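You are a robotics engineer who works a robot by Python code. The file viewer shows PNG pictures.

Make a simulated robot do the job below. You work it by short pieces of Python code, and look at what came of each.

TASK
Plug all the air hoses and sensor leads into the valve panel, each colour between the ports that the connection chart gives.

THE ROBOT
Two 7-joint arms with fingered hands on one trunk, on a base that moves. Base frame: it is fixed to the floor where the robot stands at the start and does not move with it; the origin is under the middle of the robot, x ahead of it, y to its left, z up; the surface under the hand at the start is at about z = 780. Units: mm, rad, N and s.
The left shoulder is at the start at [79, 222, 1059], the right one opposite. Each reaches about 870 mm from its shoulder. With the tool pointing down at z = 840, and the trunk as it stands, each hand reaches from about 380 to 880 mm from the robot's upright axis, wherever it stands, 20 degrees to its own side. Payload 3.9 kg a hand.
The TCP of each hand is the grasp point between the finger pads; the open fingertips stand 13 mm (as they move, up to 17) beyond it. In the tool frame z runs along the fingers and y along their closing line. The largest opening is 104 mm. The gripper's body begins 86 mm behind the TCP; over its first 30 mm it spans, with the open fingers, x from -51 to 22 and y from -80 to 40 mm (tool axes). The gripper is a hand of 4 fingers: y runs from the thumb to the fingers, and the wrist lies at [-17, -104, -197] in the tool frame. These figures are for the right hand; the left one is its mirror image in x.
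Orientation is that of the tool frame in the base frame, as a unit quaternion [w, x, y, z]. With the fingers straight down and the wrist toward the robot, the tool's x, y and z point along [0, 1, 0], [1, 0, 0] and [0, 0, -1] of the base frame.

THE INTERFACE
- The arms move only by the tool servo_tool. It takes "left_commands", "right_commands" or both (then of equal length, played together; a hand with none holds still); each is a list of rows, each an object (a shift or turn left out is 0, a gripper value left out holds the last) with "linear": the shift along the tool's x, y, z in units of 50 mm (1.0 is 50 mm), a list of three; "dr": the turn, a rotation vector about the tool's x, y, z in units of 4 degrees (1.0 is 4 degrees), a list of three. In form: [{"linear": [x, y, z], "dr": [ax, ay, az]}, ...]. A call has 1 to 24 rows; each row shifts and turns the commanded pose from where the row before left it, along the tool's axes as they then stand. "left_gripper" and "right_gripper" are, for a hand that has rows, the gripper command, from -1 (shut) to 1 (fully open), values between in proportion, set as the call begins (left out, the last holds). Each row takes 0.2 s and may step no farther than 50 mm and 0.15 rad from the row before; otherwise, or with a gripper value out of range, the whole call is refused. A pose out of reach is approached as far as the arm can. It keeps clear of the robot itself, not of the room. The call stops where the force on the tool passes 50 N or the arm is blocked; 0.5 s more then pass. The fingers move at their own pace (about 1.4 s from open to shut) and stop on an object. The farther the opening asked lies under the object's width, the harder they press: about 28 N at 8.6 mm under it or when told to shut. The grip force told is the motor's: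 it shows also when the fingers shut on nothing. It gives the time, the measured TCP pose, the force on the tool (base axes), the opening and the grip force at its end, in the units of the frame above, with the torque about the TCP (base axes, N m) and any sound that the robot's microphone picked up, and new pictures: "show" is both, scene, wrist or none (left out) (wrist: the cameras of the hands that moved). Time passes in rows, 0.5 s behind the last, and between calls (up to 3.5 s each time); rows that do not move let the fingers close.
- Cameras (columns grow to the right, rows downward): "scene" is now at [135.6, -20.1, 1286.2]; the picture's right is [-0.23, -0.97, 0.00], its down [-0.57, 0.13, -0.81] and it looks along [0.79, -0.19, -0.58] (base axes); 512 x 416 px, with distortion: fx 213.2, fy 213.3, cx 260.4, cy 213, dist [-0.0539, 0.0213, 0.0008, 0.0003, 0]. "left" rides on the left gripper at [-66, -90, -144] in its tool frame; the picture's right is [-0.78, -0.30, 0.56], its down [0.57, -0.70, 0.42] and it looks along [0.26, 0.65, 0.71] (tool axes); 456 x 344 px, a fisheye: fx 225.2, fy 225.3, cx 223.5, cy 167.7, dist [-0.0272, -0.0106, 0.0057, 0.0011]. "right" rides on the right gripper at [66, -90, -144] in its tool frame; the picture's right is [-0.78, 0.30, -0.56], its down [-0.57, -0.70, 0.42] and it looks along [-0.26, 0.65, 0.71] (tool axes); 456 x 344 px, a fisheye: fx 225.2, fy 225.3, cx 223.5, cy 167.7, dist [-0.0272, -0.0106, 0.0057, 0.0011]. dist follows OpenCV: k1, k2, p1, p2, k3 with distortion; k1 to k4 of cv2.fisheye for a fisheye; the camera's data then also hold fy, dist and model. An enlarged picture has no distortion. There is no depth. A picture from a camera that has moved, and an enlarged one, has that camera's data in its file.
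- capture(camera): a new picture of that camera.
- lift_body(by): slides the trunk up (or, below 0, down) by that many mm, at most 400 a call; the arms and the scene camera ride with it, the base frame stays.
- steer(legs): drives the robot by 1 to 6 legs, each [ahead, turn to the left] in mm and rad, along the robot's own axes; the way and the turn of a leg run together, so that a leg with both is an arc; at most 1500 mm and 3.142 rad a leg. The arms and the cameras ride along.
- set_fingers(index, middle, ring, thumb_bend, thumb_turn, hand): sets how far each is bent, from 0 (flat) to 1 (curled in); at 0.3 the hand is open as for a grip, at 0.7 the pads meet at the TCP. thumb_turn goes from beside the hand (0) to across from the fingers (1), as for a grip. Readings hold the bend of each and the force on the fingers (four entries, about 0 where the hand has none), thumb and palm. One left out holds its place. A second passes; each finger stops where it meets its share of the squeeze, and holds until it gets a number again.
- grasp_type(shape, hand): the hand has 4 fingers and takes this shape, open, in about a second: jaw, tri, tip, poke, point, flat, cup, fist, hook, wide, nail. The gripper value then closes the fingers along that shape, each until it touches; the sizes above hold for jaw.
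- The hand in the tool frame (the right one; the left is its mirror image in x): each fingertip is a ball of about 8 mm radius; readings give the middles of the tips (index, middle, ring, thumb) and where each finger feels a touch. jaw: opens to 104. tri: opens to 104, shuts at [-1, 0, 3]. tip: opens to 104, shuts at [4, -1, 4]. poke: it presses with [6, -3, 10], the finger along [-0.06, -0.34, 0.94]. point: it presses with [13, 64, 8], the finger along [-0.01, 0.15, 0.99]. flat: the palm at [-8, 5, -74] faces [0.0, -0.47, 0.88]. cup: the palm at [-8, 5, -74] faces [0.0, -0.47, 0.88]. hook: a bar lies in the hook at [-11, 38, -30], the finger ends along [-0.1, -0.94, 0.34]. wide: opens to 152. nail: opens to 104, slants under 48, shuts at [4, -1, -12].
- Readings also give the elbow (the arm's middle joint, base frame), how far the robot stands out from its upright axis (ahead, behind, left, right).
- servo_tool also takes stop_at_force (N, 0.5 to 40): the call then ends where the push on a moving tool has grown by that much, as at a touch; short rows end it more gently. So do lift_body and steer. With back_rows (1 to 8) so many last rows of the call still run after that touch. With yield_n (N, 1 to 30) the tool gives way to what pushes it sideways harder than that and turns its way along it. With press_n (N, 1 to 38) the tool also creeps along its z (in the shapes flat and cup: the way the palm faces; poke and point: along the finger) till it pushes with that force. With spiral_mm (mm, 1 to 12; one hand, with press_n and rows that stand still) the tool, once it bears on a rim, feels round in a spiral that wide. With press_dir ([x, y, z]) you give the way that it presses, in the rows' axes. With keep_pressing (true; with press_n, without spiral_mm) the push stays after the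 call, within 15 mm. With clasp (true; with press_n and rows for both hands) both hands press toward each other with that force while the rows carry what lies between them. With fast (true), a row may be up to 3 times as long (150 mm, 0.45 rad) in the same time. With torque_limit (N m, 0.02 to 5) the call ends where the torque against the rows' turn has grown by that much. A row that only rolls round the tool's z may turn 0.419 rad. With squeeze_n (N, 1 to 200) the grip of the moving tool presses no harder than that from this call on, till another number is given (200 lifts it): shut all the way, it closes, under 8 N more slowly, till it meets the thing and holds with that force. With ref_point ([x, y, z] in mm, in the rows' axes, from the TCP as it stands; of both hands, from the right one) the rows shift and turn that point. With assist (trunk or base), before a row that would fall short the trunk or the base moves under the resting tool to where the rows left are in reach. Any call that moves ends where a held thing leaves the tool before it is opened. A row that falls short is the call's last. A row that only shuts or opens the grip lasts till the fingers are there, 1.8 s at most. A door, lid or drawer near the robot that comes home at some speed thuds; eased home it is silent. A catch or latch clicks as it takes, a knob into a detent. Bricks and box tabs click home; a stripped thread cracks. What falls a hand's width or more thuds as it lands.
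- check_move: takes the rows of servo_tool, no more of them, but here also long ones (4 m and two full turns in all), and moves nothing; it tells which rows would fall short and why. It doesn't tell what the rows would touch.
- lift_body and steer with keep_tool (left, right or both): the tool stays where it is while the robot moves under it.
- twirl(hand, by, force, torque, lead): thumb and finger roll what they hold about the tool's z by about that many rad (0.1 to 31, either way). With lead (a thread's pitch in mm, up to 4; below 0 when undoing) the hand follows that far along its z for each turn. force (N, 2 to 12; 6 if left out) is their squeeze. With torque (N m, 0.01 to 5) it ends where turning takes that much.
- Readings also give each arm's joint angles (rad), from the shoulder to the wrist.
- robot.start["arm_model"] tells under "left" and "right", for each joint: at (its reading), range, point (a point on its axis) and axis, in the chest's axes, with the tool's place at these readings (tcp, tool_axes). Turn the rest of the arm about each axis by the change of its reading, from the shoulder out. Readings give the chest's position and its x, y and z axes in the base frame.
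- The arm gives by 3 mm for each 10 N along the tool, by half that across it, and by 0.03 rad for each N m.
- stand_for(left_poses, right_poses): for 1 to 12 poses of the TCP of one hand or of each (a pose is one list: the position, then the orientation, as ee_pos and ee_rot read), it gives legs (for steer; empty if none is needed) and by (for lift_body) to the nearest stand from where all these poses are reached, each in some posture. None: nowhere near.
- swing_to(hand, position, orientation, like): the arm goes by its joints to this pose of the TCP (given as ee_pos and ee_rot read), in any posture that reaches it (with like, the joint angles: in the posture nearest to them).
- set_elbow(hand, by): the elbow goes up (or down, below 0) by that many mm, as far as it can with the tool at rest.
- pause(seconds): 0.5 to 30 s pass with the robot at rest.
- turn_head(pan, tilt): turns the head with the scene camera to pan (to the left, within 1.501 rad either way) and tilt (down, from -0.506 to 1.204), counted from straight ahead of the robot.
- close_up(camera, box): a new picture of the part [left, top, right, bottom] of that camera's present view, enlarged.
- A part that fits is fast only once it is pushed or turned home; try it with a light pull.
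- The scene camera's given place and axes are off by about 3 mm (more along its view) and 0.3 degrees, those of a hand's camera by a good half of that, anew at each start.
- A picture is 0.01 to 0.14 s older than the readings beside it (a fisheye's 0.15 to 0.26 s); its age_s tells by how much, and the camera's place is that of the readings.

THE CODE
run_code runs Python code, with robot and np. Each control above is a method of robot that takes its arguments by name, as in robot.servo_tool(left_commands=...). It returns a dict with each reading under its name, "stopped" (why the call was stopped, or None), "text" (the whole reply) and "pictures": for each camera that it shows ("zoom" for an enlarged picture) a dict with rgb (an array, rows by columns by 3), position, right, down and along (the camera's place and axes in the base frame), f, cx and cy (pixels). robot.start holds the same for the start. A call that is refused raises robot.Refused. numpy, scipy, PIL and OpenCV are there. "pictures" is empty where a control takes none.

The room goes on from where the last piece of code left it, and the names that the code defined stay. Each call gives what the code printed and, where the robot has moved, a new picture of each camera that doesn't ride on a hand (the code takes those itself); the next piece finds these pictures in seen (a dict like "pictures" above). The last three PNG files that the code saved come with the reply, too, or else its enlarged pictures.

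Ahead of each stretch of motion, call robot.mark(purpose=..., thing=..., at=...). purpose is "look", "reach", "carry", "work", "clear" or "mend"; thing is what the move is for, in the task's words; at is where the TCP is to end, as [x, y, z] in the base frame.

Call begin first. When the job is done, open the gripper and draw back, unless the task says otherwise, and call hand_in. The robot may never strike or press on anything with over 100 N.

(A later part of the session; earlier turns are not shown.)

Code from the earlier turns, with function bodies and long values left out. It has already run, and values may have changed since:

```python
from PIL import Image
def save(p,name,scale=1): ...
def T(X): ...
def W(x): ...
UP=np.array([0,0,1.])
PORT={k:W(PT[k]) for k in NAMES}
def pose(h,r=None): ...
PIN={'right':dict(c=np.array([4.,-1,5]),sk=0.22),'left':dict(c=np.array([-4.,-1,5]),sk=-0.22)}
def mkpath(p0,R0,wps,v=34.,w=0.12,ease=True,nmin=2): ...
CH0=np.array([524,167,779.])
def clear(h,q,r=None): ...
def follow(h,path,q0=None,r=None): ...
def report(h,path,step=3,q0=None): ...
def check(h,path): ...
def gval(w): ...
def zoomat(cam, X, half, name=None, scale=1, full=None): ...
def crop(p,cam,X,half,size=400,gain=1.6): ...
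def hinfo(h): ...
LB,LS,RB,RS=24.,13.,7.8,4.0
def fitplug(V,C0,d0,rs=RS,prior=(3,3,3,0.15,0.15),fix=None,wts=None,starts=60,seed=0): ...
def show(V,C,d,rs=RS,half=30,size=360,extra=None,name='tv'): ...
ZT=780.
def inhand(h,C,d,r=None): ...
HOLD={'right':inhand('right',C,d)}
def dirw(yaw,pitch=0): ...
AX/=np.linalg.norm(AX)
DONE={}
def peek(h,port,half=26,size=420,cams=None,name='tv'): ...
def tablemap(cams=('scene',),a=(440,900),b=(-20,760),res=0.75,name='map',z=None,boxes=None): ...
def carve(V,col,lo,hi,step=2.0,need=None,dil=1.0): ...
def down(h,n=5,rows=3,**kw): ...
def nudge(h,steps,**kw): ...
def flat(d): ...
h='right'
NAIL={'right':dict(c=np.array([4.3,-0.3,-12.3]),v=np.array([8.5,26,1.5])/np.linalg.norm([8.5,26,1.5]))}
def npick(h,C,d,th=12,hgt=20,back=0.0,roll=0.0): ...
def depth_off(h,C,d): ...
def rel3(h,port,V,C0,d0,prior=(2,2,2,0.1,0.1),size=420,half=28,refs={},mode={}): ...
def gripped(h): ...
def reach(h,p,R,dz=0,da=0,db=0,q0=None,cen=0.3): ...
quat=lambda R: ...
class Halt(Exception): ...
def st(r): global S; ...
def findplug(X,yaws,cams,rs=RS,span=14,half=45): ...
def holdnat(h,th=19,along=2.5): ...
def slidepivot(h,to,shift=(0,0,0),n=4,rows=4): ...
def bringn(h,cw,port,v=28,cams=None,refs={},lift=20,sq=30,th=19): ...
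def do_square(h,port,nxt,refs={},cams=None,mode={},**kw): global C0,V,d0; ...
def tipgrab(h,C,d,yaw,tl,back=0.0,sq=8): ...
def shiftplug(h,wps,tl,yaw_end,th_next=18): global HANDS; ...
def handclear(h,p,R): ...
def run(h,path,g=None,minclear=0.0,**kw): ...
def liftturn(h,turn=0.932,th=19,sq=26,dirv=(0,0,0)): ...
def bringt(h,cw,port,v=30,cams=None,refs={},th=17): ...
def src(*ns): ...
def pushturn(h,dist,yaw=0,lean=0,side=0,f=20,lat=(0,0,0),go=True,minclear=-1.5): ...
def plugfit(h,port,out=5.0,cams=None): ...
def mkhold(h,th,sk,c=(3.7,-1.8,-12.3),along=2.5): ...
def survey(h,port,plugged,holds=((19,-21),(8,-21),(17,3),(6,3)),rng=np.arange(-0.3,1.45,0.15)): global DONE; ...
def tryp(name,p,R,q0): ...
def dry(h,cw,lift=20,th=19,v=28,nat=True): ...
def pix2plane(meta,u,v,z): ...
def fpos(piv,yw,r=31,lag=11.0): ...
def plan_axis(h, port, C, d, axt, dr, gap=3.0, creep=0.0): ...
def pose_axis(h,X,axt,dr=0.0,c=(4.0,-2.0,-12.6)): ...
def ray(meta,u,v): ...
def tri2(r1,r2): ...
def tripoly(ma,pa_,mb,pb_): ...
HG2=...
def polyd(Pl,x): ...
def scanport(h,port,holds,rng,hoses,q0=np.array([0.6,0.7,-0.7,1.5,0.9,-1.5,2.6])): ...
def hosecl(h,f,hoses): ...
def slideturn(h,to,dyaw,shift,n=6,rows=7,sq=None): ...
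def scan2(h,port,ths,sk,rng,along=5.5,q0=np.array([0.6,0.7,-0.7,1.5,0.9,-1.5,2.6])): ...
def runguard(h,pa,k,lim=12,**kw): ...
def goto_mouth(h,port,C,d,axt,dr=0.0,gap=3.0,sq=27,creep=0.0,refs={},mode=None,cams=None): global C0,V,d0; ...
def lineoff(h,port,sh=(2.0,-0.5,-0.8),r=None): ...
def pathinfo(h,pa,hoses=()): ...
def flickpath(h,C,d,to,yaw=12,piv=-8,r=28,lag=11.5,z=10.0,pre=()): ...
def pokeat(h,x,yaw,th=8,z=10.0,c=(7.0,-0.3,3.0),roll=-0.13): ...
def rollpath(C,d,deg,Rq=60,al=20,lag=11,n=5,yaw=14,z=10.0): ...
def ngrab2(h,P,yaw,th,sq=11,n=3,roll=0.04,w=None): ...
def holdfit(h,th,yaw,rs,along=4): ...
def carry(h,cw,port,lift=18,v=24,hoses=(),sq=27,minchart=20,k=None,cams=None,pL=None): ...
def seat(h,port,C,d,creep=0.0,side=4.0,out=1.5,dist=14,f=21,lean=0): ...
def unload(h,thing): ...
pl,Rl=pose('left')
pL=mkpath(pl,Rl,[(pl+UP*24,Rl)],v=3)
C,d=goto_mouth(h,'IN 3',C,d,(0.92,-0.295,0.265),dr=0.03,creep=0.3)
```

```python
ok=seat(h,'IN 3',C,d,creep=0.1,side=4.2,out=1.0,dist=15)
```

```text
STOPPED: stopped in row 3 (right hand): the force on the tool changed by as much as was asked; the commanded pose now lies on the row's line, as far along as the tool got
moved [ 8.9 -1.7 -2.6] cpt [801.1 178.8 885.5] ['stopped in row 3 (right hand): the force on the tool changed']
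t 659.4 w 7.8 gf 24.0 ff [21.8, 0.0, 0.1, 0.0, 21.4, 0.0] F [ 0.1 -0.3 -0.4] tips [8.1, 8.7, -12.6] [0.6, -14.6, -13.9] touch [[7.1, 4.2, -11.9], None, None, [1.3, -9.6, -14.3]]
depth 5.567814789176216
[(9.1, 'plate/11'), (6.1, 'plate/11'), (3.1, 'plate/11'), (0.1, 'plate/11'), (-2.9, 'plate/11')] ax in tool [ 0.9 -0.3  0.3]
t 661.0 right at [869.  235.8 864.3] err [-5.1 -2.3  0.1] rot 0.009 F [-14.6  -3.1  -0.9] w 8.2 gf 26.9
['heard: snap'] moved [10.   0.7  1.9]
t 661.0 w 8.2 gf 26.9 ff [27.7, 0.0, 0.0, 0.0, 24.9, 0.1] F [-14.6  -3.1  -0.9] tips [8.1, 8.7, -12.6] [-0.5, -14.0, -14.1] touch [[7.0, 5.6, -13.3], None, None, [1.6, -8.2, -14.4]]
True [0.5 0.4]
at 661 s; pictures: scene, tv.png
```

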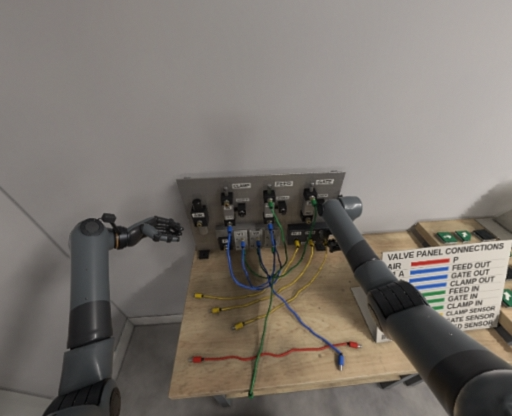

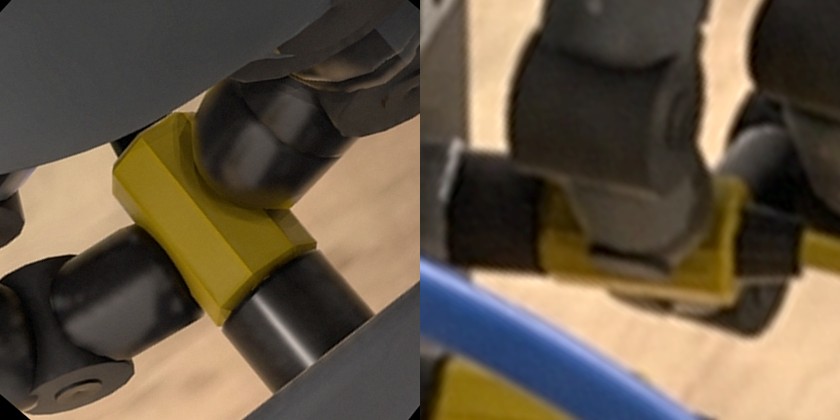

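```python
DONE['IN 3']='y3'
tablemap(cams=('scene',),a=(400,790),b=(140,760),res=0.6)
Cb,db=findplug(W([488,277,ZT+7.5]),[165],('scene',),span=6)
yb=np.degrees(np.arctan2(T(db)[1],T(db)[0]))%360
p0,R0=pose(h)
def wp(h,x,yaw,th=12,roll=0.0): 
    p,R=npick(h,W([x[0],x[1],0]),dirw(yaw),th=th,hgt=x[2]-ZT-7.5,roll=roll);return p,R
for yw in (yb,yb-12):
    pg,Rg=npick(h,Cb,dirw(yw),th=15,hgt=24,back=5,roll=0.04)
    via=[(p0+W([-24,-7,8]),R0),wp(h,(770,250,900),5,12,0.35),wp(h,(640,300,885),55),wp(h,(525,300,855),122)]
    pa=mkpath(p0,R0,via+[(pg,Rg)],w=0.135);f=report(h,pa,step=4);print(pathinfo(h,pa,(HG2,)),check(h,pa)[:160])
```

```text
plug [488.6 281.2 787.5] yaw 157.3 pitch -0.0 [0.7]
0 [856. 231. 869.] [ 0.68  0.31 -0.12  0.97  0.42 -1.59  2.06] e0.0 {'chart': (45, 'fore'), 'table': 76, 'panel': -43, 'elb': array([ 473.,  244., 1100.])}
4 [769. 254. 888.] [ 0.42  0.3  -0.32  1.48  0.12 -1.88  2.16] e0.0 {'chart': (75, 'hand'), 'table': 106, 'panel': 32, 'elb': array([ 406.,  239., 1050.])}
8 [704. 280. 883.] [ 0.18  0.41 -0.52  1.82 -0.04 -1.82  2.04] e0.0 {'chart': (65, 'hand'), 'table': 107, 'panel': 124, 'elb': array([ 334.,  210., 1030.])}
12 [651. 298. 874.] [-0.02  0.63 -0.7   2.06 -0.19 -1.59  1.88] e0.0 {'chart': (66, 'hand'), 'table': 102, 'panel': 199, 'elb': array([ 269.,  156., 1046.])}
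16 [603. 299. 866.] [-0.19  0.89 -0.76  2.21 -0.25 -1.25  1.74] e0.0 {'chart': (61, 'hand'), 'table': 93, 'panel': 239, 'elb': array([ 219.,  100., 1095.])}
20 [561. 299. 856.] [-0.32  1.18 -0.74  2.27 -0.21 -0.82  1.59] e0.0 {'chart': (63, 'hand'), 'table': 84, 'panel': 277, 'elb': array([ 200.,   54., 1166.])}
24 [527. 298. 843.] [-0.28  1.4  -0.82  2.23 -0.12 -0.42  1.38] e0.0 {'chart': (72, 'hand'), 'table': 71, 'panel': 308, 'elb': array([ 220.,   30., 1222.])}
28 [503. 288. 817.] [ 0.17  1.54 -1.3   2.14  0.12 -0.1   1.01] e0.0 {'chart': (71, 'hand'), 'table': 44, 'panel': 315, 'elb': array([ 278.,   22., 1259.])}
31 [494. 278. 799.] [ 0.69  1.52 -1.86  2.04  0.22  0.06  0.86] e0.0 {'chart': (59, 'hand'), 'table': 25, 'panel': 318, 'elb': array([ 333.,   28., 1276.])}
min chart (41, 'fore') table 25 panel -43 maxerr 0.0
{'chart': 41, 'table': 25, 'panel': (11.0, 'GATE IN/11'), 'hose': 3, 'err': 0, 'n': 32} every row is in reach
0 [856. 231. 869.] [ 0.68  0.31 -0.12  0.97  0.42 -1.59  2.06] e0.0 {'chart': (45, 'fore'), 'table': 76, 'panel': -43, 'elb': array([ 473.,  244., 1100.])}
4 [769. 254. 888.] [ 0.42  0.3  -0.32  1.48  0.12 -1.88  2.16] e0.0 {'chart': (75, 'hand'), 'table': 106, 'panel': 32, 'elb': array([ 406.,  239., 1050.])}
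8 [704. 280. 883.] [ 0.18  0.41 -0.52  1.82 -0.04 -1.82  2.04] e0.0 {'chart': (65, 'hand'), 'table': 107, 'panel': 124, 'elb': array([ 334.,  210., 1030.])}
12 [651. 298. 874.] [-0.02  0.63 -0.7   2.06 -0.19 -1.58  1.88] e0.0 {'chart': (66, 'hand'), 'table': 102, 'panel': 199, 'elb': array([ 269.,  156., 1046.])}
16 [605. 299. 866.] [-0.19  0.89 -0.76  2.21 -0.25 -1.25  1.74] e0.0 {'chart': (61, 'hand'), 'table': 93, 'panel': 238, 'elb': array([ 220.,  100., 1095.])}
20 [564. 299. 857.] [-0.31  1.17 -0.74  2.27 -0.21 -0.82  1.58] e0.0 {'chart': (62, 'hand'), 'table': 85, 'panel': 274, 'elb': array([ 202.,   54., 1165.])}
24 [527. 298. 843.] [-0.28  1.4  -0.82  2.23 -0.12 -0.42  1.38] e0.0 {'chart': (72, 'hand'), 'table': 71, 'panel': 308, 'elb': array([ 220.,   30., 1222.])}
28 [496. 279. 803.] [ 0.13  1.52 -1.28  2.1   0.1  -0.08  1.04] e0.0 {'chart': (63, 'hand'), 'table': 30, 'panel': 321, 'elb': array([ 274.,   23., 1252.])}
29 [493. 277. 799.] [ 0.2   1.53 -1.37  2.08  0.12 -0.05  1.01] e0.0 {'chart': (61, 'hand'), 'table': 25, 'panel': 323, 'elb': array([ 282.,   23., 1254.])}
min chart (41, 'fore') table 25 panel -43 maxerr 0.0
{'chart': 41, 'table': 25, 'panel': (11.0, 'GATE IN/11'), 'hose': 3, 'err': 0, 'n': 30} every row is in reach
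at 661 s; pictures: scene, map.png, tv.png
```

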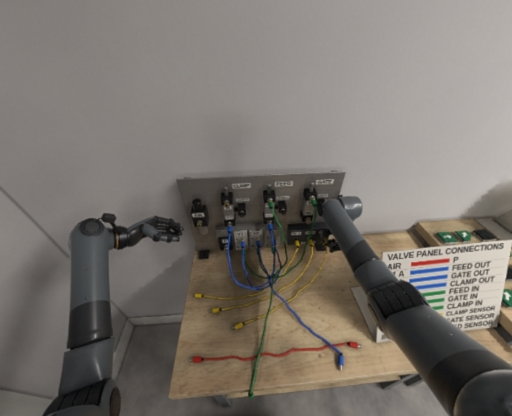

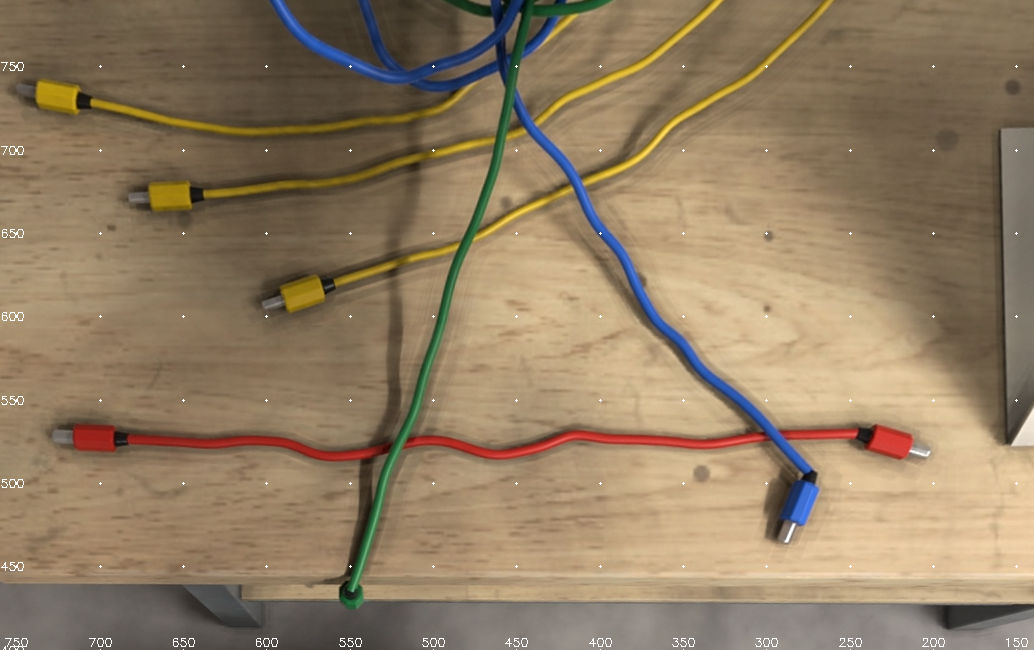

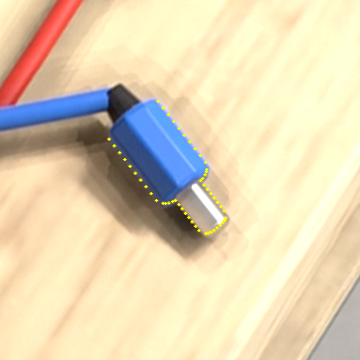

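```python
CH0=CH0+np.array([0,-11,0]);print(CH0)
unload(h,'yellow lead seated in IN 3')
p0,R0=pose(h)
pg,Rg=npick(h,Cb,dirw(156),th=15,hgt=24,back=5,roll=0.04)
via=[(p0+W([-26,-8,6]),R0),wp(h,(770,250,900),5,12,0.35),wp(h,(640,300,885),55),wp(h,(525,302,855),120)]
pa=[(p0,R0)]+mkpath(p0,R0,via+[(pg,Rg)],w=0.138);print(pathinfo(h,pa,(HG2,)))
robot.mark(purpose='reach',thing='blue hose from V2 A, free plug',at=pg.tolist())
run(h,pa,g=gval(24),squeeze_n=11);hinfo(h);print(S[h+'_joint angles'],clear(h,np.array(S[h+'_joint angles'])))
C,d=findplug(Cb,[157],('right',),span=6)
peek(h,'IN 3',cams=('left',),name='tv2')
```

```text
[524. 156. 779.]
moved [-2.3  0.1 -0.3] cpt [878.2 234.8 872.2] []
t 661.5 w 8.1 gf 27.1 ff [28.8, 0.0, 0.0, 0.0, 25.4, 0.0] F [-0.3 -4.3 -0.1] tips [8.1, 8.7, -12.6] [-0.1, -14.5, -14.2] touch [[7.2, 4.7, -12.6], None, None, [2.5, -8.7, -14.2]]
{'chart': 48, 'table': 25, 'panel': (11.5, 'GATE IN/11'), 'hose': 3, 'err': 0, 'n': 33}
t 670.2 right at [495.5 279.2 798.8] err [1.7 1.3 0.3] rot 0.005 F [ 0.7 -0.5  1.5] w 25.2 gf 0.1
t 670.2 w 25.2 gf 0.1 ff [0.0, 0.0, 0.1, 0.0, 0.0, 0.1] F [ 0.7 -0.5  1.5] tips [9.1, 18.7, -11.4] [1.5, -21.1, -12.8] touch None
[0.595, 1.531, -1.773, 2.032, 0.138, 0.072, 0.937] {'chart': (64, 'hand'), 'table': 25, 'panel': 317, 'elb': array([ 326.,   30., 1272.])}
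plug [486.4 280.4 787.3] yaw 161.7 pitch -0.6 [0.6]
at 670 s; pictures: scene, tv.png, tv2.png
```

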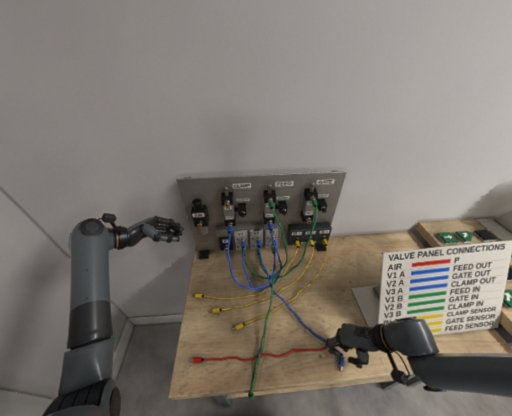

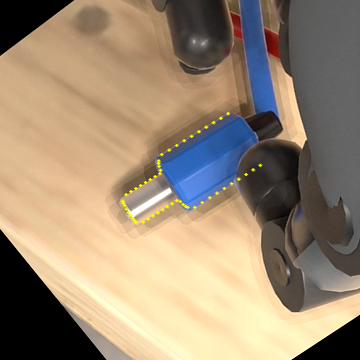

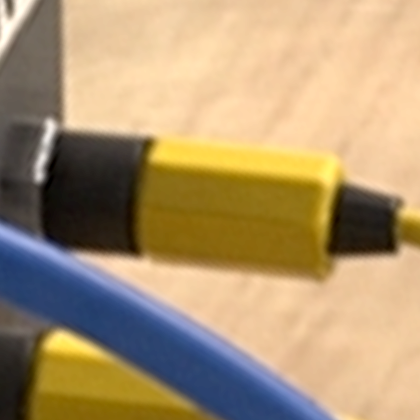

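```python
robot.mark(purpose='reach',thing='blue hose from V2 A, free plug',at=C.tolist())
ngrab2(h,C-4.5*flat(d),162,19,n=4,roll=0.035);print(gripped(h))
C,d=holdfit(h,19,162,RS)
```

```text
t 671.3 right at [489.2 277.4 776.7] err [-1.4 -0.8  1.2] rot 0.008 F [0.9 0.2 3.1] w 25.2 gf 0.1
t 671.9 w 24.7 gf 0.0 ff [0.0, 0.1, 0.0, 0.1, 0.1, 0.1] F [-0.3 -0.9  3.9] tips [9.1, 18.7, -11.4] [1.5, -21.1, -12.8] touch None
 [496.7 294.7 788.1] [479.5 258.  790.3] [] [524.  288.7 781.4]
t 673.7 w 9.5 gf 11.0 ff [9.2, 0.1, 0.1, 0.0, 9.9, 0.1] F [0.2 0.7 5.7] tips [7.3, 9.8, -12.0] [0.2, -15.3, -14.3] touch [[5.5, 4.8, -12.2], None, None, [3.0, -10.2, -13.3]]
 [493.8 287.9 788.3] [485.2 263.3 790.4] [array([492.3, 282.8, 788.4]), None, None, array([485.7, 269.1, 789.8])] [506.2 290.7 773.3]
tips apart 26.2 z [788.3 790.4]
True
plug [488.3 277.7 788.4] yaw 164.4 pitch 0.1 [0.4] ['right']
[  5.6  -1.7 -11.7] [0.89, -0.35, 0.3]
plug centre from the pinch: along 1.7, outward 0.8
at 674 s; pictures: scene, tv.png
```

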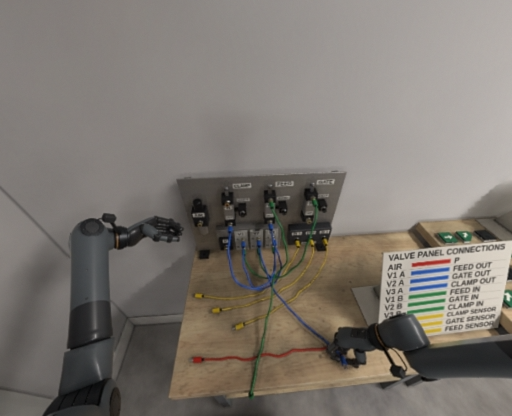

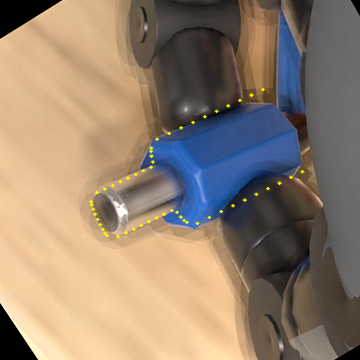

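```python
V={c:z for c in ('right','left','scene') for z in [zoomat(c,C,36)] if z is not None}
best=None
for pt in (0,10,20):
    o=fitplug(V,C,dirw(164,pt),RS,(3,3,2,0.12,0.15))
    if best is None or o[2].sum()>best[2].sum(): best=o
C,d,sc=best;show(V,C,d,RS,half=32,size=420);print(T(C),'pitch',np.degrees(np.arcsin(d[2])),inhand(h,C,d),sc);depth_off(h,C,d)
```

```text
[486.3 277.  790.3] pitch 17.842524804132616 (array([  7.2,  -3.5, -13. ]), array([ 0.9, -0.5, -0. ])) [0.6 0.4 0.5]
plug centre from the pinch: along 3.5, outward 0.1
at 674 s; pictures: tv.png
```

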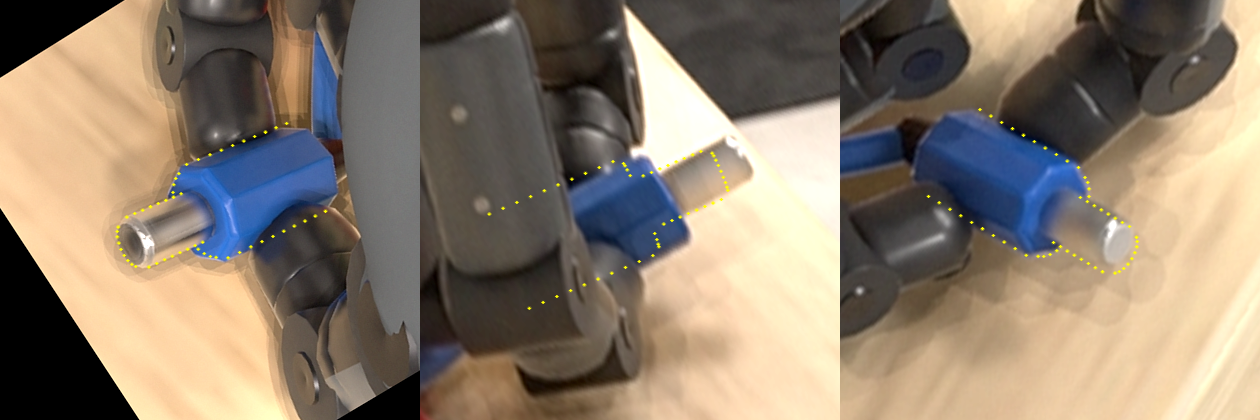

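```python
p0,R0=pose(h)
w=[(p0+UP*22,R0),wp(h,(545,302,845),118,17),wp(h,(640,275,850),58,17),wp(h,(712,232,818),8,20,0.03),wp(h,(725,224,793),0,21,0.04)]
pa=mkpath(p0,R0,w,w=0.135,v=30);inf=pathinfo(h,pa,(HG2,));ck=check(h,pa);print(inf,ck[:150]);assert inf['chart']>25 and 'every' in ck
robot.mark(purpose='carry',thing='blue plug: rest it on a clear spot to level it',at=pa[-1][0].tolist())
run(h,pa,squeeze_n=20);hinfo(h);assert S[h+'_finger forces'][0]>2
down(h,n=4,rows=2)
down(h,n=5,rows=3,right_gripper=-1,squeeze_n=2)
down(h,n=4,rows=2,right_gripper=-1,squeeze_n=11);print(gripped(h))
holdnat(h,20,along=3.5);p,R=pose(h);Cw=p+R@HOLD[h][0];V={c:zoomat(c,Cw,36) for c in ('right','left')}
best=max([fitplug(V,Cw,dirw(0,pt),RS,(3,3,2,0.12,0.12)) for pt in (0,12)],key=lambda o:o[2].sum());C,d,sc=best;show(V,C,d,RS,half=32,size=420);print(T(C),'pitch',np.degrees(np.arcsin(d[2])),inhand(h,C,d),sc);depth_off(h,C,d)
```

```text
{'chart': 50, 'table': 2, 'panel': (92.7, 'IN 2/11'), 'hose': 27, 'err': 0, 'n': 28} every row is in reach
t 680.2 right at [724.6 224.  776.7] err [-0.7 -0.9 -3.3] rot 0.005 F [-0.1  0.7  0.8] w 8.2 gf 8.4
t 680.2 w 8.2 gf 8.4 ff [8.6, 0.0, 0.1, 0.1, 8.7, 0.1] F [-0.1  0.7  0.8] tips [7.3, 9.8, -12.0] [-2.1, -14.8, -12.9] touch [[6.6, 6.0, -11.8], None, None, [1.8, -9.3, -13.5]]
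t 681.1 w 8.9 gf 17.2 ff [10.6, 0.0, 0.0, 0.1, 11.1, 0.0] F [-0.2 -0.5  4.3] tips [8.6, 9.0, -11.5] [-0.5, -13.6, -14.1] touch [[6.2, 5.7, -12.5], None, None, [1.7, -8.7, -12.6]]
 [724.4 213.1 788. ] [722.5 237.5 789.6] [array([723. , 217. , 788.5]), None, None, array([723.5, 232.1, 788.4])] [717.5 227.7 775.3]
t 682.2 w 9.7 gf 3.4 ff [5.3, 0.0, 0.0, 0.1, 6.3, 0.1] F [ 0.3 -1.4  4.8] tips [8.1, 9.9, -12.9] [-0.8, -15.7, -14.0] touch [[6.2, 6.1, -11.7], None, None, [0.2, -9.4, -11.6]]
 [723.2 212.6 789.1] [723.  239.7 789.6] [array([723.1, 216.8, 787.7]), None, None, array([722.7, 233.4, 787. ])] [717.6 228.9 777. ]
t 682.9 w 9.2 gf 10.8 ff [10.1, 0.0, 0.0, 0.1, 10.4, 0.0] F [ 0.5 -0.6  3.2] tips [8.1, 9.9, -12.9] [-1.0, -14.2, -14.3] touch [[6.3, 6.5, -13.3], None, None, [1.3, -9.1, -12.1]]
 [723.6 212.7 788.7] [722.6 238.5 789.4] [array([722.9, 216.5, 788.8]), None, None, array([723.8, 232.9, 787.6])] [714.2 227.7 777.1]
tips apart 25.8 z [788.7 789.4]
True
[722.  223.8 788.4] pitch 16.49088461965789 (array([  2.9,   0. , -13.3]), array([ 0.9, -0.4,  0.1])) [0.4 0.5]
plug centre from the pinch: along -1.4, outward 0.2
at 683 s; pictures: scene, tv.png
```

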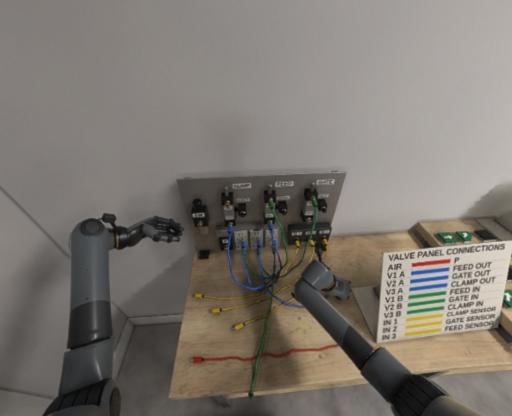

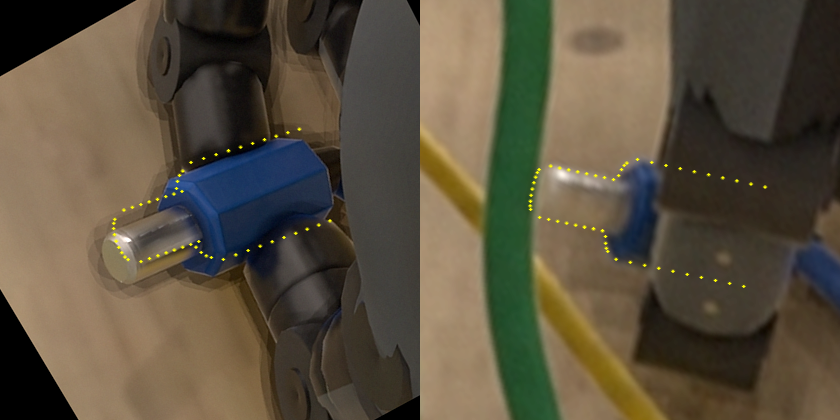

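```python
robot.mark(purpose='mend',thing='blue plug: let it lie level, grip again',at=pose(h)[0].tolist())
down(h,n=3,rows=2,right_gripper=gval(17))
p,R=pose(h);C,d=findplug(p+R@HOLD[h][0],[0,15,-15],('right',),span=8,half=36);print(inhand(h,C,d));depth_off(h,C,d)
```

```text
t 684.1 w 18.1 gf 0.1 ff [1.6, 0.1, 0.1, 0.0, 0.0, 0.1] F [-0.1  0.2  1.2] tips [7.7, 12.4, -13.3] [-1.2, -18.0, -14.1] touch [[4.0, 15.4, -6.2], None, None, None]
 [721.6 210.4 789.2] [722.9 242.  789.8] [array([719.7, 208.6, 781. ]), None, None, None] [744.4 200.2 780.7]
plug [725.1 226.6 788. ] yaw 11.6 pitch 0.4 [0.7]
(array([  5.2,  -4. , -11.3]), array([ 0.8, -0.5,  0.3]))
plug centre from the pinch: along 2.9, outward 1.5
at 684 s; pictures: scene, tv.png
```

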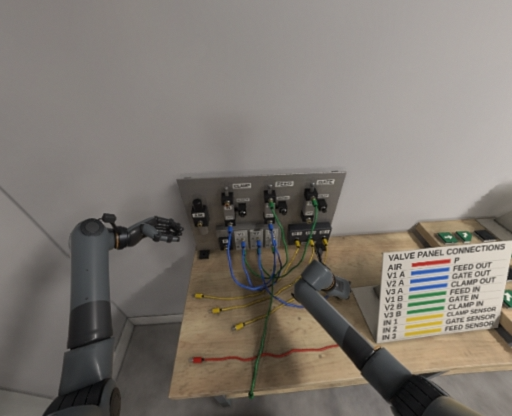

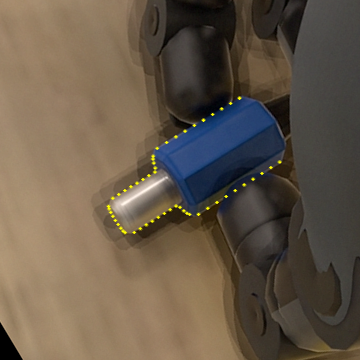

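```python
p0,R0=pose(h);p1,R1=npick(h,C,dirw(15),th=21,hgt=0,back=5.0,roll=0.03);p1[2]=p0[2]
pa=mkpath(p0,R0,[(p1,R1)],v=5,w=0.13)
run(h,pa,press_n=3,press_dir=(R1.T@-UP).tolist())
down(h,n=4,rows=3,right_gripper=-1,squeeze_n=11);print(gripped(h))
C,d=holdfit(h,21,14,RS)
```

```text
t 685.4 right at [720.6 226.5 774.6] err [ 0.2  0.4 -0.7] rot 0.006 F [-0.8 -0.9  3.1] w 15.6 gf 0.1
t 687.0 w 10.6 gf 10.8 ff [12.1, 0.0, 0.0, 0.0, 10.6, 0.0] F [-0.1  0.2  3.3] tips [7.4, 10.5, -11.7] [0.2, -13.1, -14.1] touch [[5.9, 8.0, -10.7], None, None, [0.7, -7.2, -14.0]]
 [723.4 215.  787. ] [717.2 239.  788.8] [array([722.5, 217.7, 785.7]), None, None, array([717.4, 233.1, 788.4])] [716.  214.3 775.1]
tips apart 24.8 z [787.  788.8]
True
plug [724.6 227.1 787.1] yaw 16.0 pitch -0.0 [0.7] ['right']
[  7.5  -1.6 -10.7] [0.88, -0.33, 0.34]
plug centre from the pinch: along 4.1, outward 0.7
at 687 s; pictures: scene, tv.png
```

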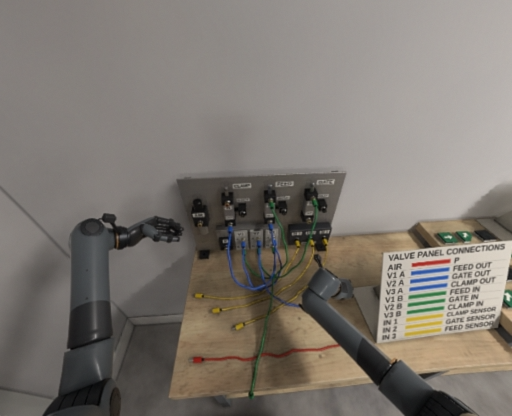

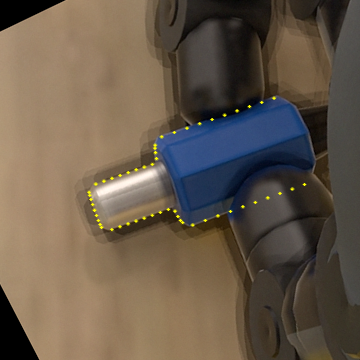

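```python
Hs=HOLD[h]
scan2(h,'GATE OUT',(12,16,20),-20,np.arange(0.7,1.6,0.1),along=4,q0=np.array(S[h+'_joint angles']))
X=PORT['GATE OUT']-AX*20;Image.fromarray(crop(zoomat('left',X,60),'left',X,50,500,1.5)[0]).save('tv2.png')
```

```text
GATE OUT 12 -20 
GATE OUT 16 -20 0.80:0/114 0.90:5/103 1.00:6/92 1.10:6/82 1.20:4/72 1.30:2/63 1.40:2/54 1.50:0/46
GATE OUT 20 -20 0.80:0/112 0.90:5/102 1.00:11/91 1.10:11/81 1.20:8/71 1.30:6/61 1.40:5/50 1.50:2/40
at 687 s; pictures: tv2.png
```

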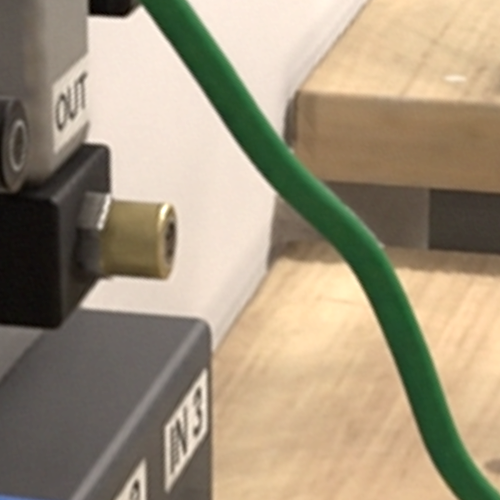

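```python
mkhold(h,18,-20.5,along=4,c=(4,-1.5,-12.0))
C,d=carry(h,[((750,245,865),5,0.45),((795,285,958),0,1.0),((840,306,976),0,1.1)],'GATE OUT',hoses=(HG2,),v=28)
```

```text
{'chart': 42, 'table': 11, 'panel': (22.4, 'GATE IN/10'), 'hose': 18, 'err': 0, 'n': 14} every row is in reach
t 690.2 right at [834.8 317.2 970.1] err [-0.8 -0.2 -0.1] rot 0.008 F [-0.4 -0.3 -0.7] w 8.8 gf 12.2
t 690.2 w 8.8 gf 12.2 ff [11.4, 0.1, 0.0, 0.0, 11.2, 0.0] F [-0.4 -0.3 -0.7] tips [7.4, 10.5, -11.7] [-0.7, -12.7, -13.5] touch [[6.5, 5.9, -11.7], None, None, [1.3, -6.9, -13.7]]
{'chart': (79, 'fore'), 'table': 163, 'panel': -18, 'elb': array([ 457.,  255., 1081.])}
right cyl [1.8 1.5 1.3] 0.38 ring [1.5 3.1 2.8] 0.77 cyl
left cyl [-0.1  0.1 -0.5] 0.97 ring [-0.5 -0.1  0. ] 0.37 cyl
axis [0.997 0.079 0.022] hold [  5.1   1.4 -10.8] [ 0.853 -0.377  0.36 ] [0.6 0.5] tip-port [-20.4   1.4  -3.6]
plug centre from the pinch: along 1.2, outward 1.2
at 690 s; pictures: scene, tv.png
```

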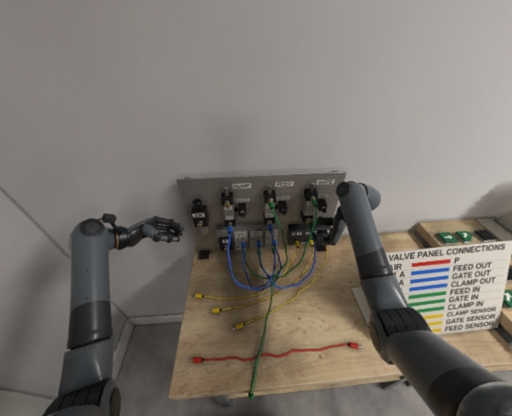

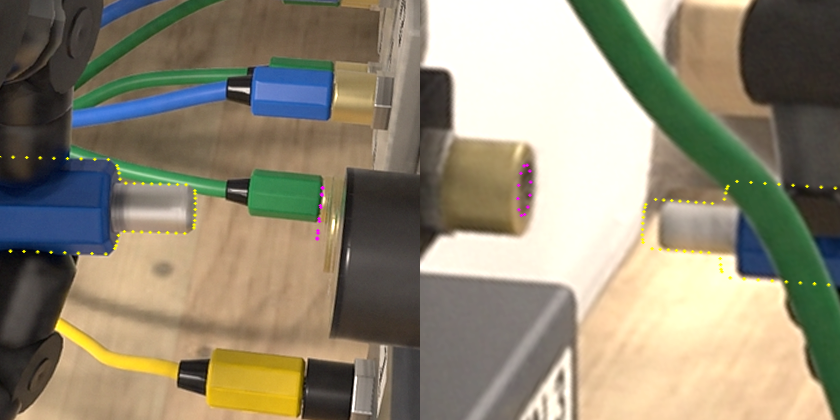

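```python
C,d=rel3(h,'GATE OUT',V,C,d,refs={'right':['GATE SENSOR']},mode={'right':'cyl','left':'cyl'},half=30)
C,d=goto_mouth(h,'GATE OUT',C,d,(0.868,-0.365,0.335),dr=-0.17,gap=4.5,mode={'right':'cyl','left':'cyl'})
```

```text
right cyl [3.3 0.1 0.1] 0.72 ring [1.5 3.1 2.8] 0.77 cyl
left cyl [-0.1  0.1 -0.5] 0.97 ring [-0.5 -0.1  0. ] 0.37 cyl
axis [0.996 0.085 0.019] hold [  1.7   1.3 -10.5] [ 0.851 -0.377  0.366] [0.6 0.6] tip-port [-23.4   3.2  -3.1]
plug centre from the pinch: along -1.5, outward 2.7
at home (5.7, 'GATE IN/10') cam [ 913.6  212.  1126.5] chart (101, 'fore')
t 691.6 right at [854.4 312.9 972.1] err [ 0.3 -1.5 -0.1] rot 0.005 F [ 1.2 -0.4 -0.5] w 8.5 gf 12.4
t 691.6 w 8.5 gf 12.4 ff [10.8, 0.0, 0.0, 0.1, 10.5, 0.0] F [ 1.2 -0.4 -0.5] tips [7.4, 10.5, -11.7] [-0.7, -12.7, -13.5] touch [[6.1, 6.2, -12.0], None, None, [0.6, -6.7, -13.8]]
right cyl [ 2.6 -0.9 -0.9] 0.67 ring [ 0.4 -2.  -1.4] 0.51 cyl
left cyl [ 0.5  0.3 -0.6] 0.97 ring [ 0.   0.2 -0.7] 0.41 cyl
axis [1.    0.01  0.003] hold [ 2.9  0.2 -9.5] [ 0.859 -0.376  0.347] [0.6 0.6] tip-port [-2.5 -1.5  0.4]
plug centre from the pinch: along 0.2, outward 3.2
at 692 s; pictures: scene, tv.png
```

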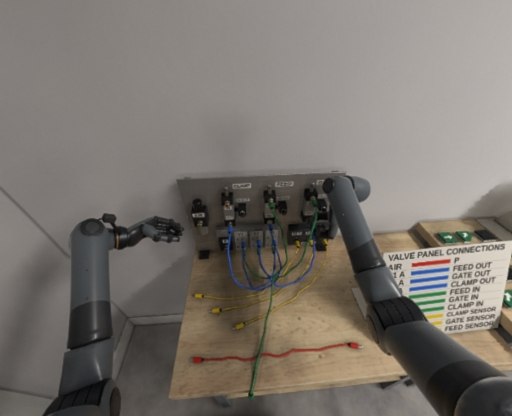

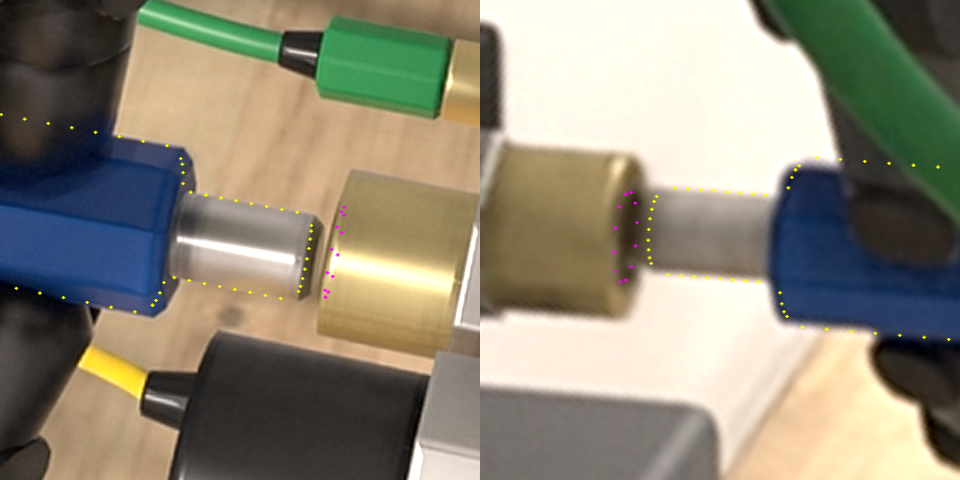

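```python
C=C+W([0.8,0.3,0])
ok=seat(h,'GATE OUT',C,d,creep=0.0,side=3.8,out=1.0,dist=14)
```

```text
STOPPED: stopped in row 3 (right hand): the force on the tool changed by as much as was asked; the commanded pose now lies on the row's line, as far along as the tool got
moved [ 5.5  1.5 -1.1] cpt [866.9 341.2 971. ] ['stopped in row 3 (right hand): the force on the tool changed']
t 693.0 w 9.0 gf 17.2 ff [14.5, 0.0, 0.0, 0.1, 14.3, 0.1] F [ 0.3 -0.1  0. ] tips [8.1, 9.8, -12.4] [-2.1, -12.7, -13.7] touch [[5.9, 5.7, -11.9], None, None, [1.6, -6.6, -14.3]]
depth 3.815163194909496
[(5.1, 'GATE IN/10'), (3.8, 'GATE IN/10'), (2.5, 'GATE IN/10'), (2.5, 'GATE IN/10'), (2.5, 'GATE IN/10')] ax in tool [ 0.9 -0.4  0.3]
t 694.4 right at [867.4 315.5 972.4] err [-6.5 -1.6 -1.4] rot 0.009 F [-14.8  -2.1  -3.6] w 8.7 gf 27.4
[] moved [7.5 1.2 1.4]
t 694.4 w 8.7 gf 27.4 ff [24.7, 0.1, 0.0, 0.1, 21.3, 0.1] F [-14.8  -2.1  -3.6] tips [7.9, 10.4, -11.7] [-3.4, -11.7, -14.9] touch [[7.2, 6.4, -12.8], None, None, [-0.2, -6.5, -13.6]]
False [-1.7  5.9]
at 694 s; pictures: scene, tv.png
```

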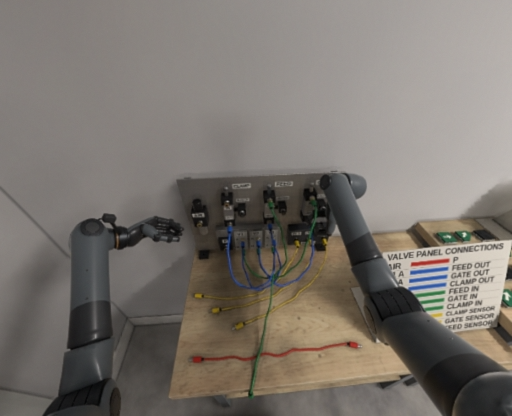

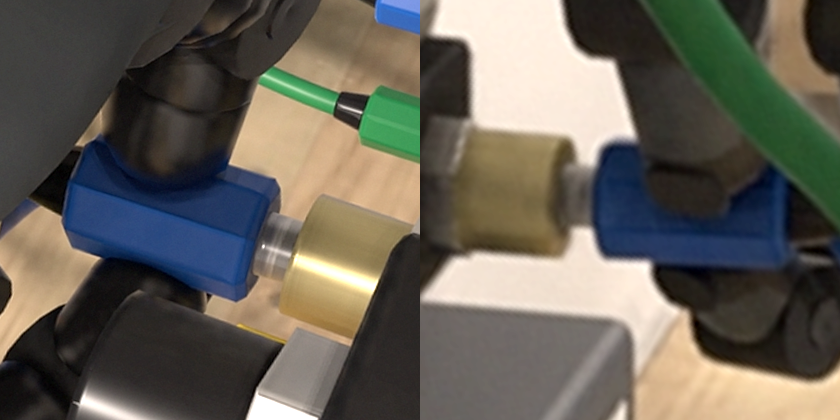

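```python
r=nudge(h,[(1.2,0.2,-0.9),(1.5,0.1,-0.8),(1.8,0,0)],stop_at_force=12);print(lineoff(h,'GATE OUT'),handclear(h,*pose(h)));peek(h,'GATE OUT')
```

```text
moved [ 3.9 -0.3 -1. ] cpt [872.5 302.2 976. ] ['heard: snap']
t 695.5 w 8.7 gf 27.3 ff [23.9, 0.1, 0.1, 0.0, 22.4, 0.0] F [-16.7  -1.7  -0.2] tips [7.9, 10.4, -11.7] [-3.4, -11.7, -14.9] touch [[6.8, 6.5, -13.5], None, None, [-0.9, -5.3, -14.9]]
[-2.   0.2] (5.2, 'box306/8')
at 695 s; pictures: scene, tv.png
```

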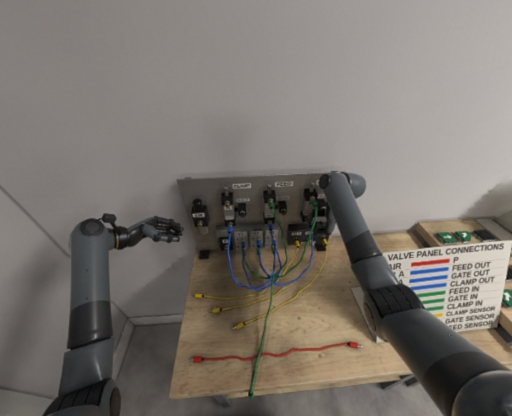

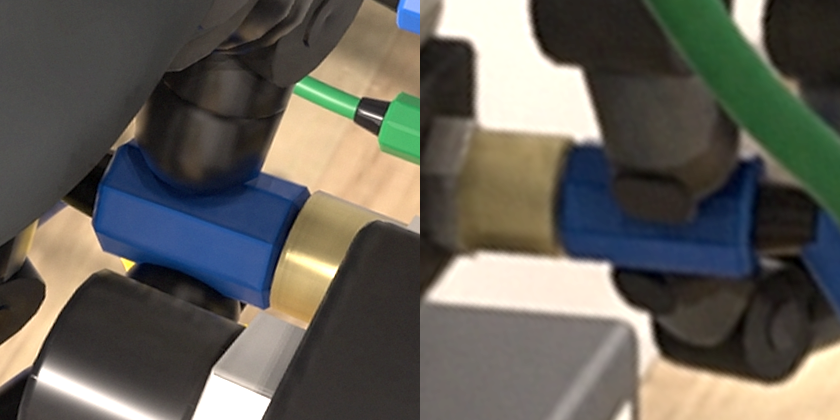

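```python
DONE['GATE OUT']='b3'
X=W([520,530,790])
V={c:z for c in ('scene','left','right') for z in [zoomat(c,X,150)] if z is not None};print(list(V))
ims=[];MM={}
for c in V: im,MM[c]=crop(V[c],c,X,135,520,1.3);ims.append(im)
Image.fromarray(np.hstack(ims)).save('tv2.png')
G=carve({c:V[c] for c in V},'green',(400,450,735),(680,600,860),step=1.5,dil=0.6)
for a_ in range(415,680,15):
    m=np.abs(G[:,0]-a_)<2
    if m.any(): print(a_,G[m].mean(0).round(1),G[m].min(0)[1:],G[m].max(0)[1:])
```

```text
['scene', 'right']
580 [581.1 504.8 766.7] [504.  757.5] [505.5 775.5]
595 [595.  496.1 790.8] [493.5 771. ] [499.5 811.5]
610 [609.8 489.6 828.4] [484.5 805.5] [493.5 859.5]
625 [625.1 486.5 815.3] [483.  805.5] [489.  829.5]
at 695 s; pictures: tv2.png
```

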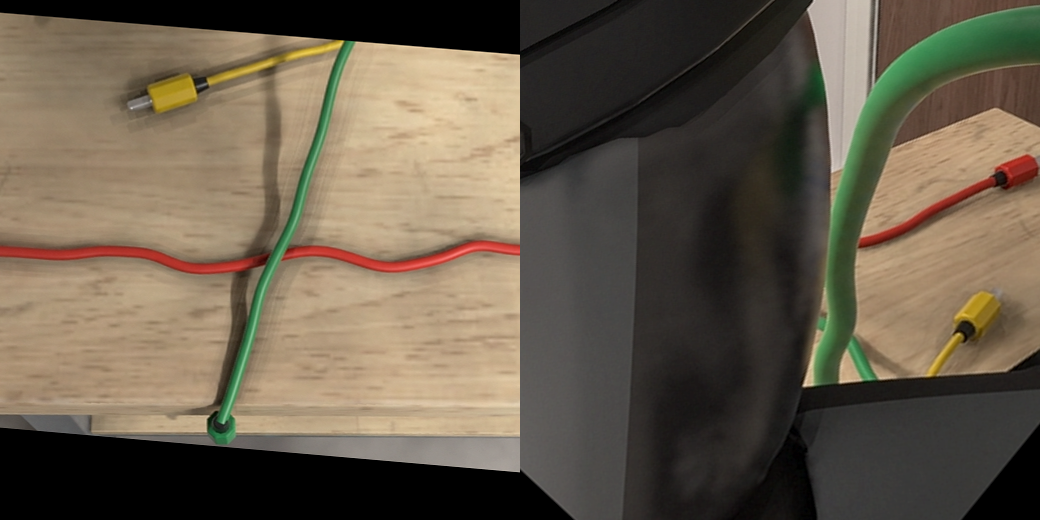

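```python
hinfo(h);print(T(pose(h)[0]),S['right_joint angles'],S['left_joint angles'])
z=robot.capture(camera='scene')['pictures']['scene'];save(z,'sc',2)
tablemap(('scene',),a=(400,900),b=(150,780),res=0.7)
print(z['position'],z['along'])
```

```text
t 695.5 w 8.7 gf 27.3 ff [23.9, 0.1, 0.1, 0.0, 22.4, 0.0] F [-16.7  -1.7  -0.2] tips [7.9, 10.4, -11.7] [-3.4, -11.7, -14.9] touch [[6.8, 6.5, -13.5], None, None, [-0.9, -5.3, -14.9]]
[871.2 315.2 971.4] [0.74, 0.253, 0.0, 1.168, 0.613, -1.798, 2.286] [0.288, 0.23, 0.353, 1.723, 1.115, -1.464, 0.501]
[ 595.4  178.6 1514.6] [ 0.5 -0.5 -0.7]
at 695 s; pictures: sc.png, map.png
```

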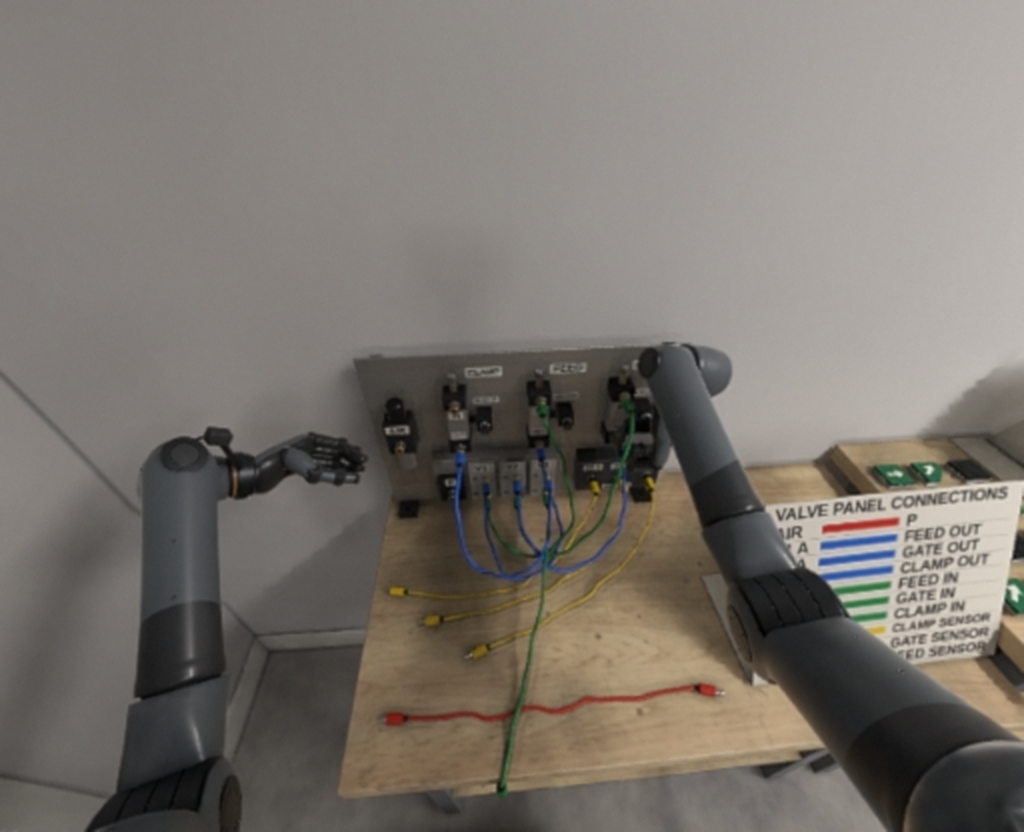

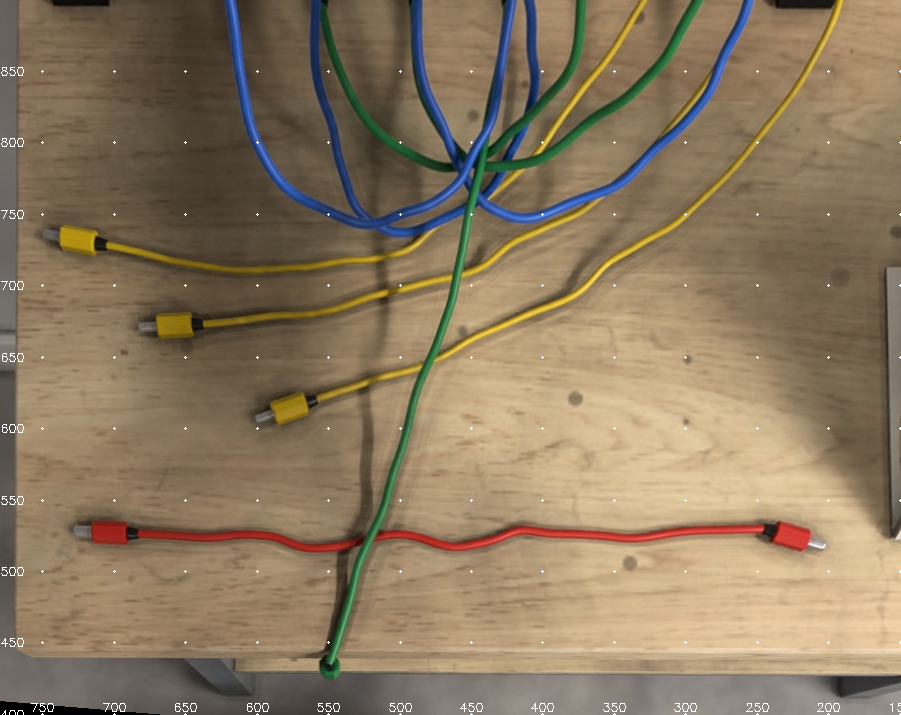

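```python
print(HG2.round());print(PIN[h],NAIL[h])
p,R=pose(h)
print(T(R[:,0]),T(R[:,1]),T(R[:,2]))
pg,Rg=npick(h,W([490,533,0]),dirw(160),th=3,hgt=38,roll=0.04)
p0=p-AX*9
for v1,v2 in [(((770,290,985),5,15,0.7),((640,380,930),70,10,0.2)),(((760,300,990),10,15,0.6),((620,400,930),80,10,0.15))]:
    pa=mkpath(p0,R,[(p0+W([-26,-9,6]),R),wp(h,*v1),wp(h,*v2),wp(h,(510,505,860),145,4,0.05),(pg,Rg)])
    print(pathinfo(h,pa,(HG2,)),check(h,pa)[:300])
    f=follow(h,pa);print(f[-1][0].round(2),clear(h,f[-1][0]))
```

```text
[[ 848.  304. 1073.]
 [ 818.  314. 1055.]
 [ 786.  335. 1019.]
 [ 764.  353.  974.]
 [ 747.  370.  933.]
 [ 743.  395.  883.]
 [ 739.  434.  858.]]
{'c': array([  4.3,  -0.3, -12.3]), 'sk': np.float64(0.35779249665883756), 'v': array([0.3, 0.9, 0.1])} {'c': array([  4.3,  -0.3, -12.3]), 'v': array([0.3, 0.9, 0.1])}
[ 0.9 -0.5 -0.1] [-0.4 -0.5 -0.8] [ 0.3  0.7 -0.6]
{'chart': 71, 'table': 40, 'panel': (37.3, 'GATE IN/10'), 'hose': 7, 'err': 6, 'n': 32} every row is in reach
[ 0.4  0.9 -1.5  2.1 -0.1 -0.8  0.8] {'chart': (231, 'fore'), 'table': 40, 'panel': 329, 'elb': array([ 353.,  113., 1104.])}
{'chart': 81, 'table': 40, 'panel': (32.6, 'GATE IN/10'), 'hose': 0, 'err': 9, 'n': 32} every row is in reach
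[ 0.4  0.9 -1.6  2.1 -0.1 -0.8  0.9] {'chart': (226, 'fore'), 'table': 40, 'panel': 329, 'elb': array([ 363.,  112., 1110.])}
at 695 s; pictures: scene
```

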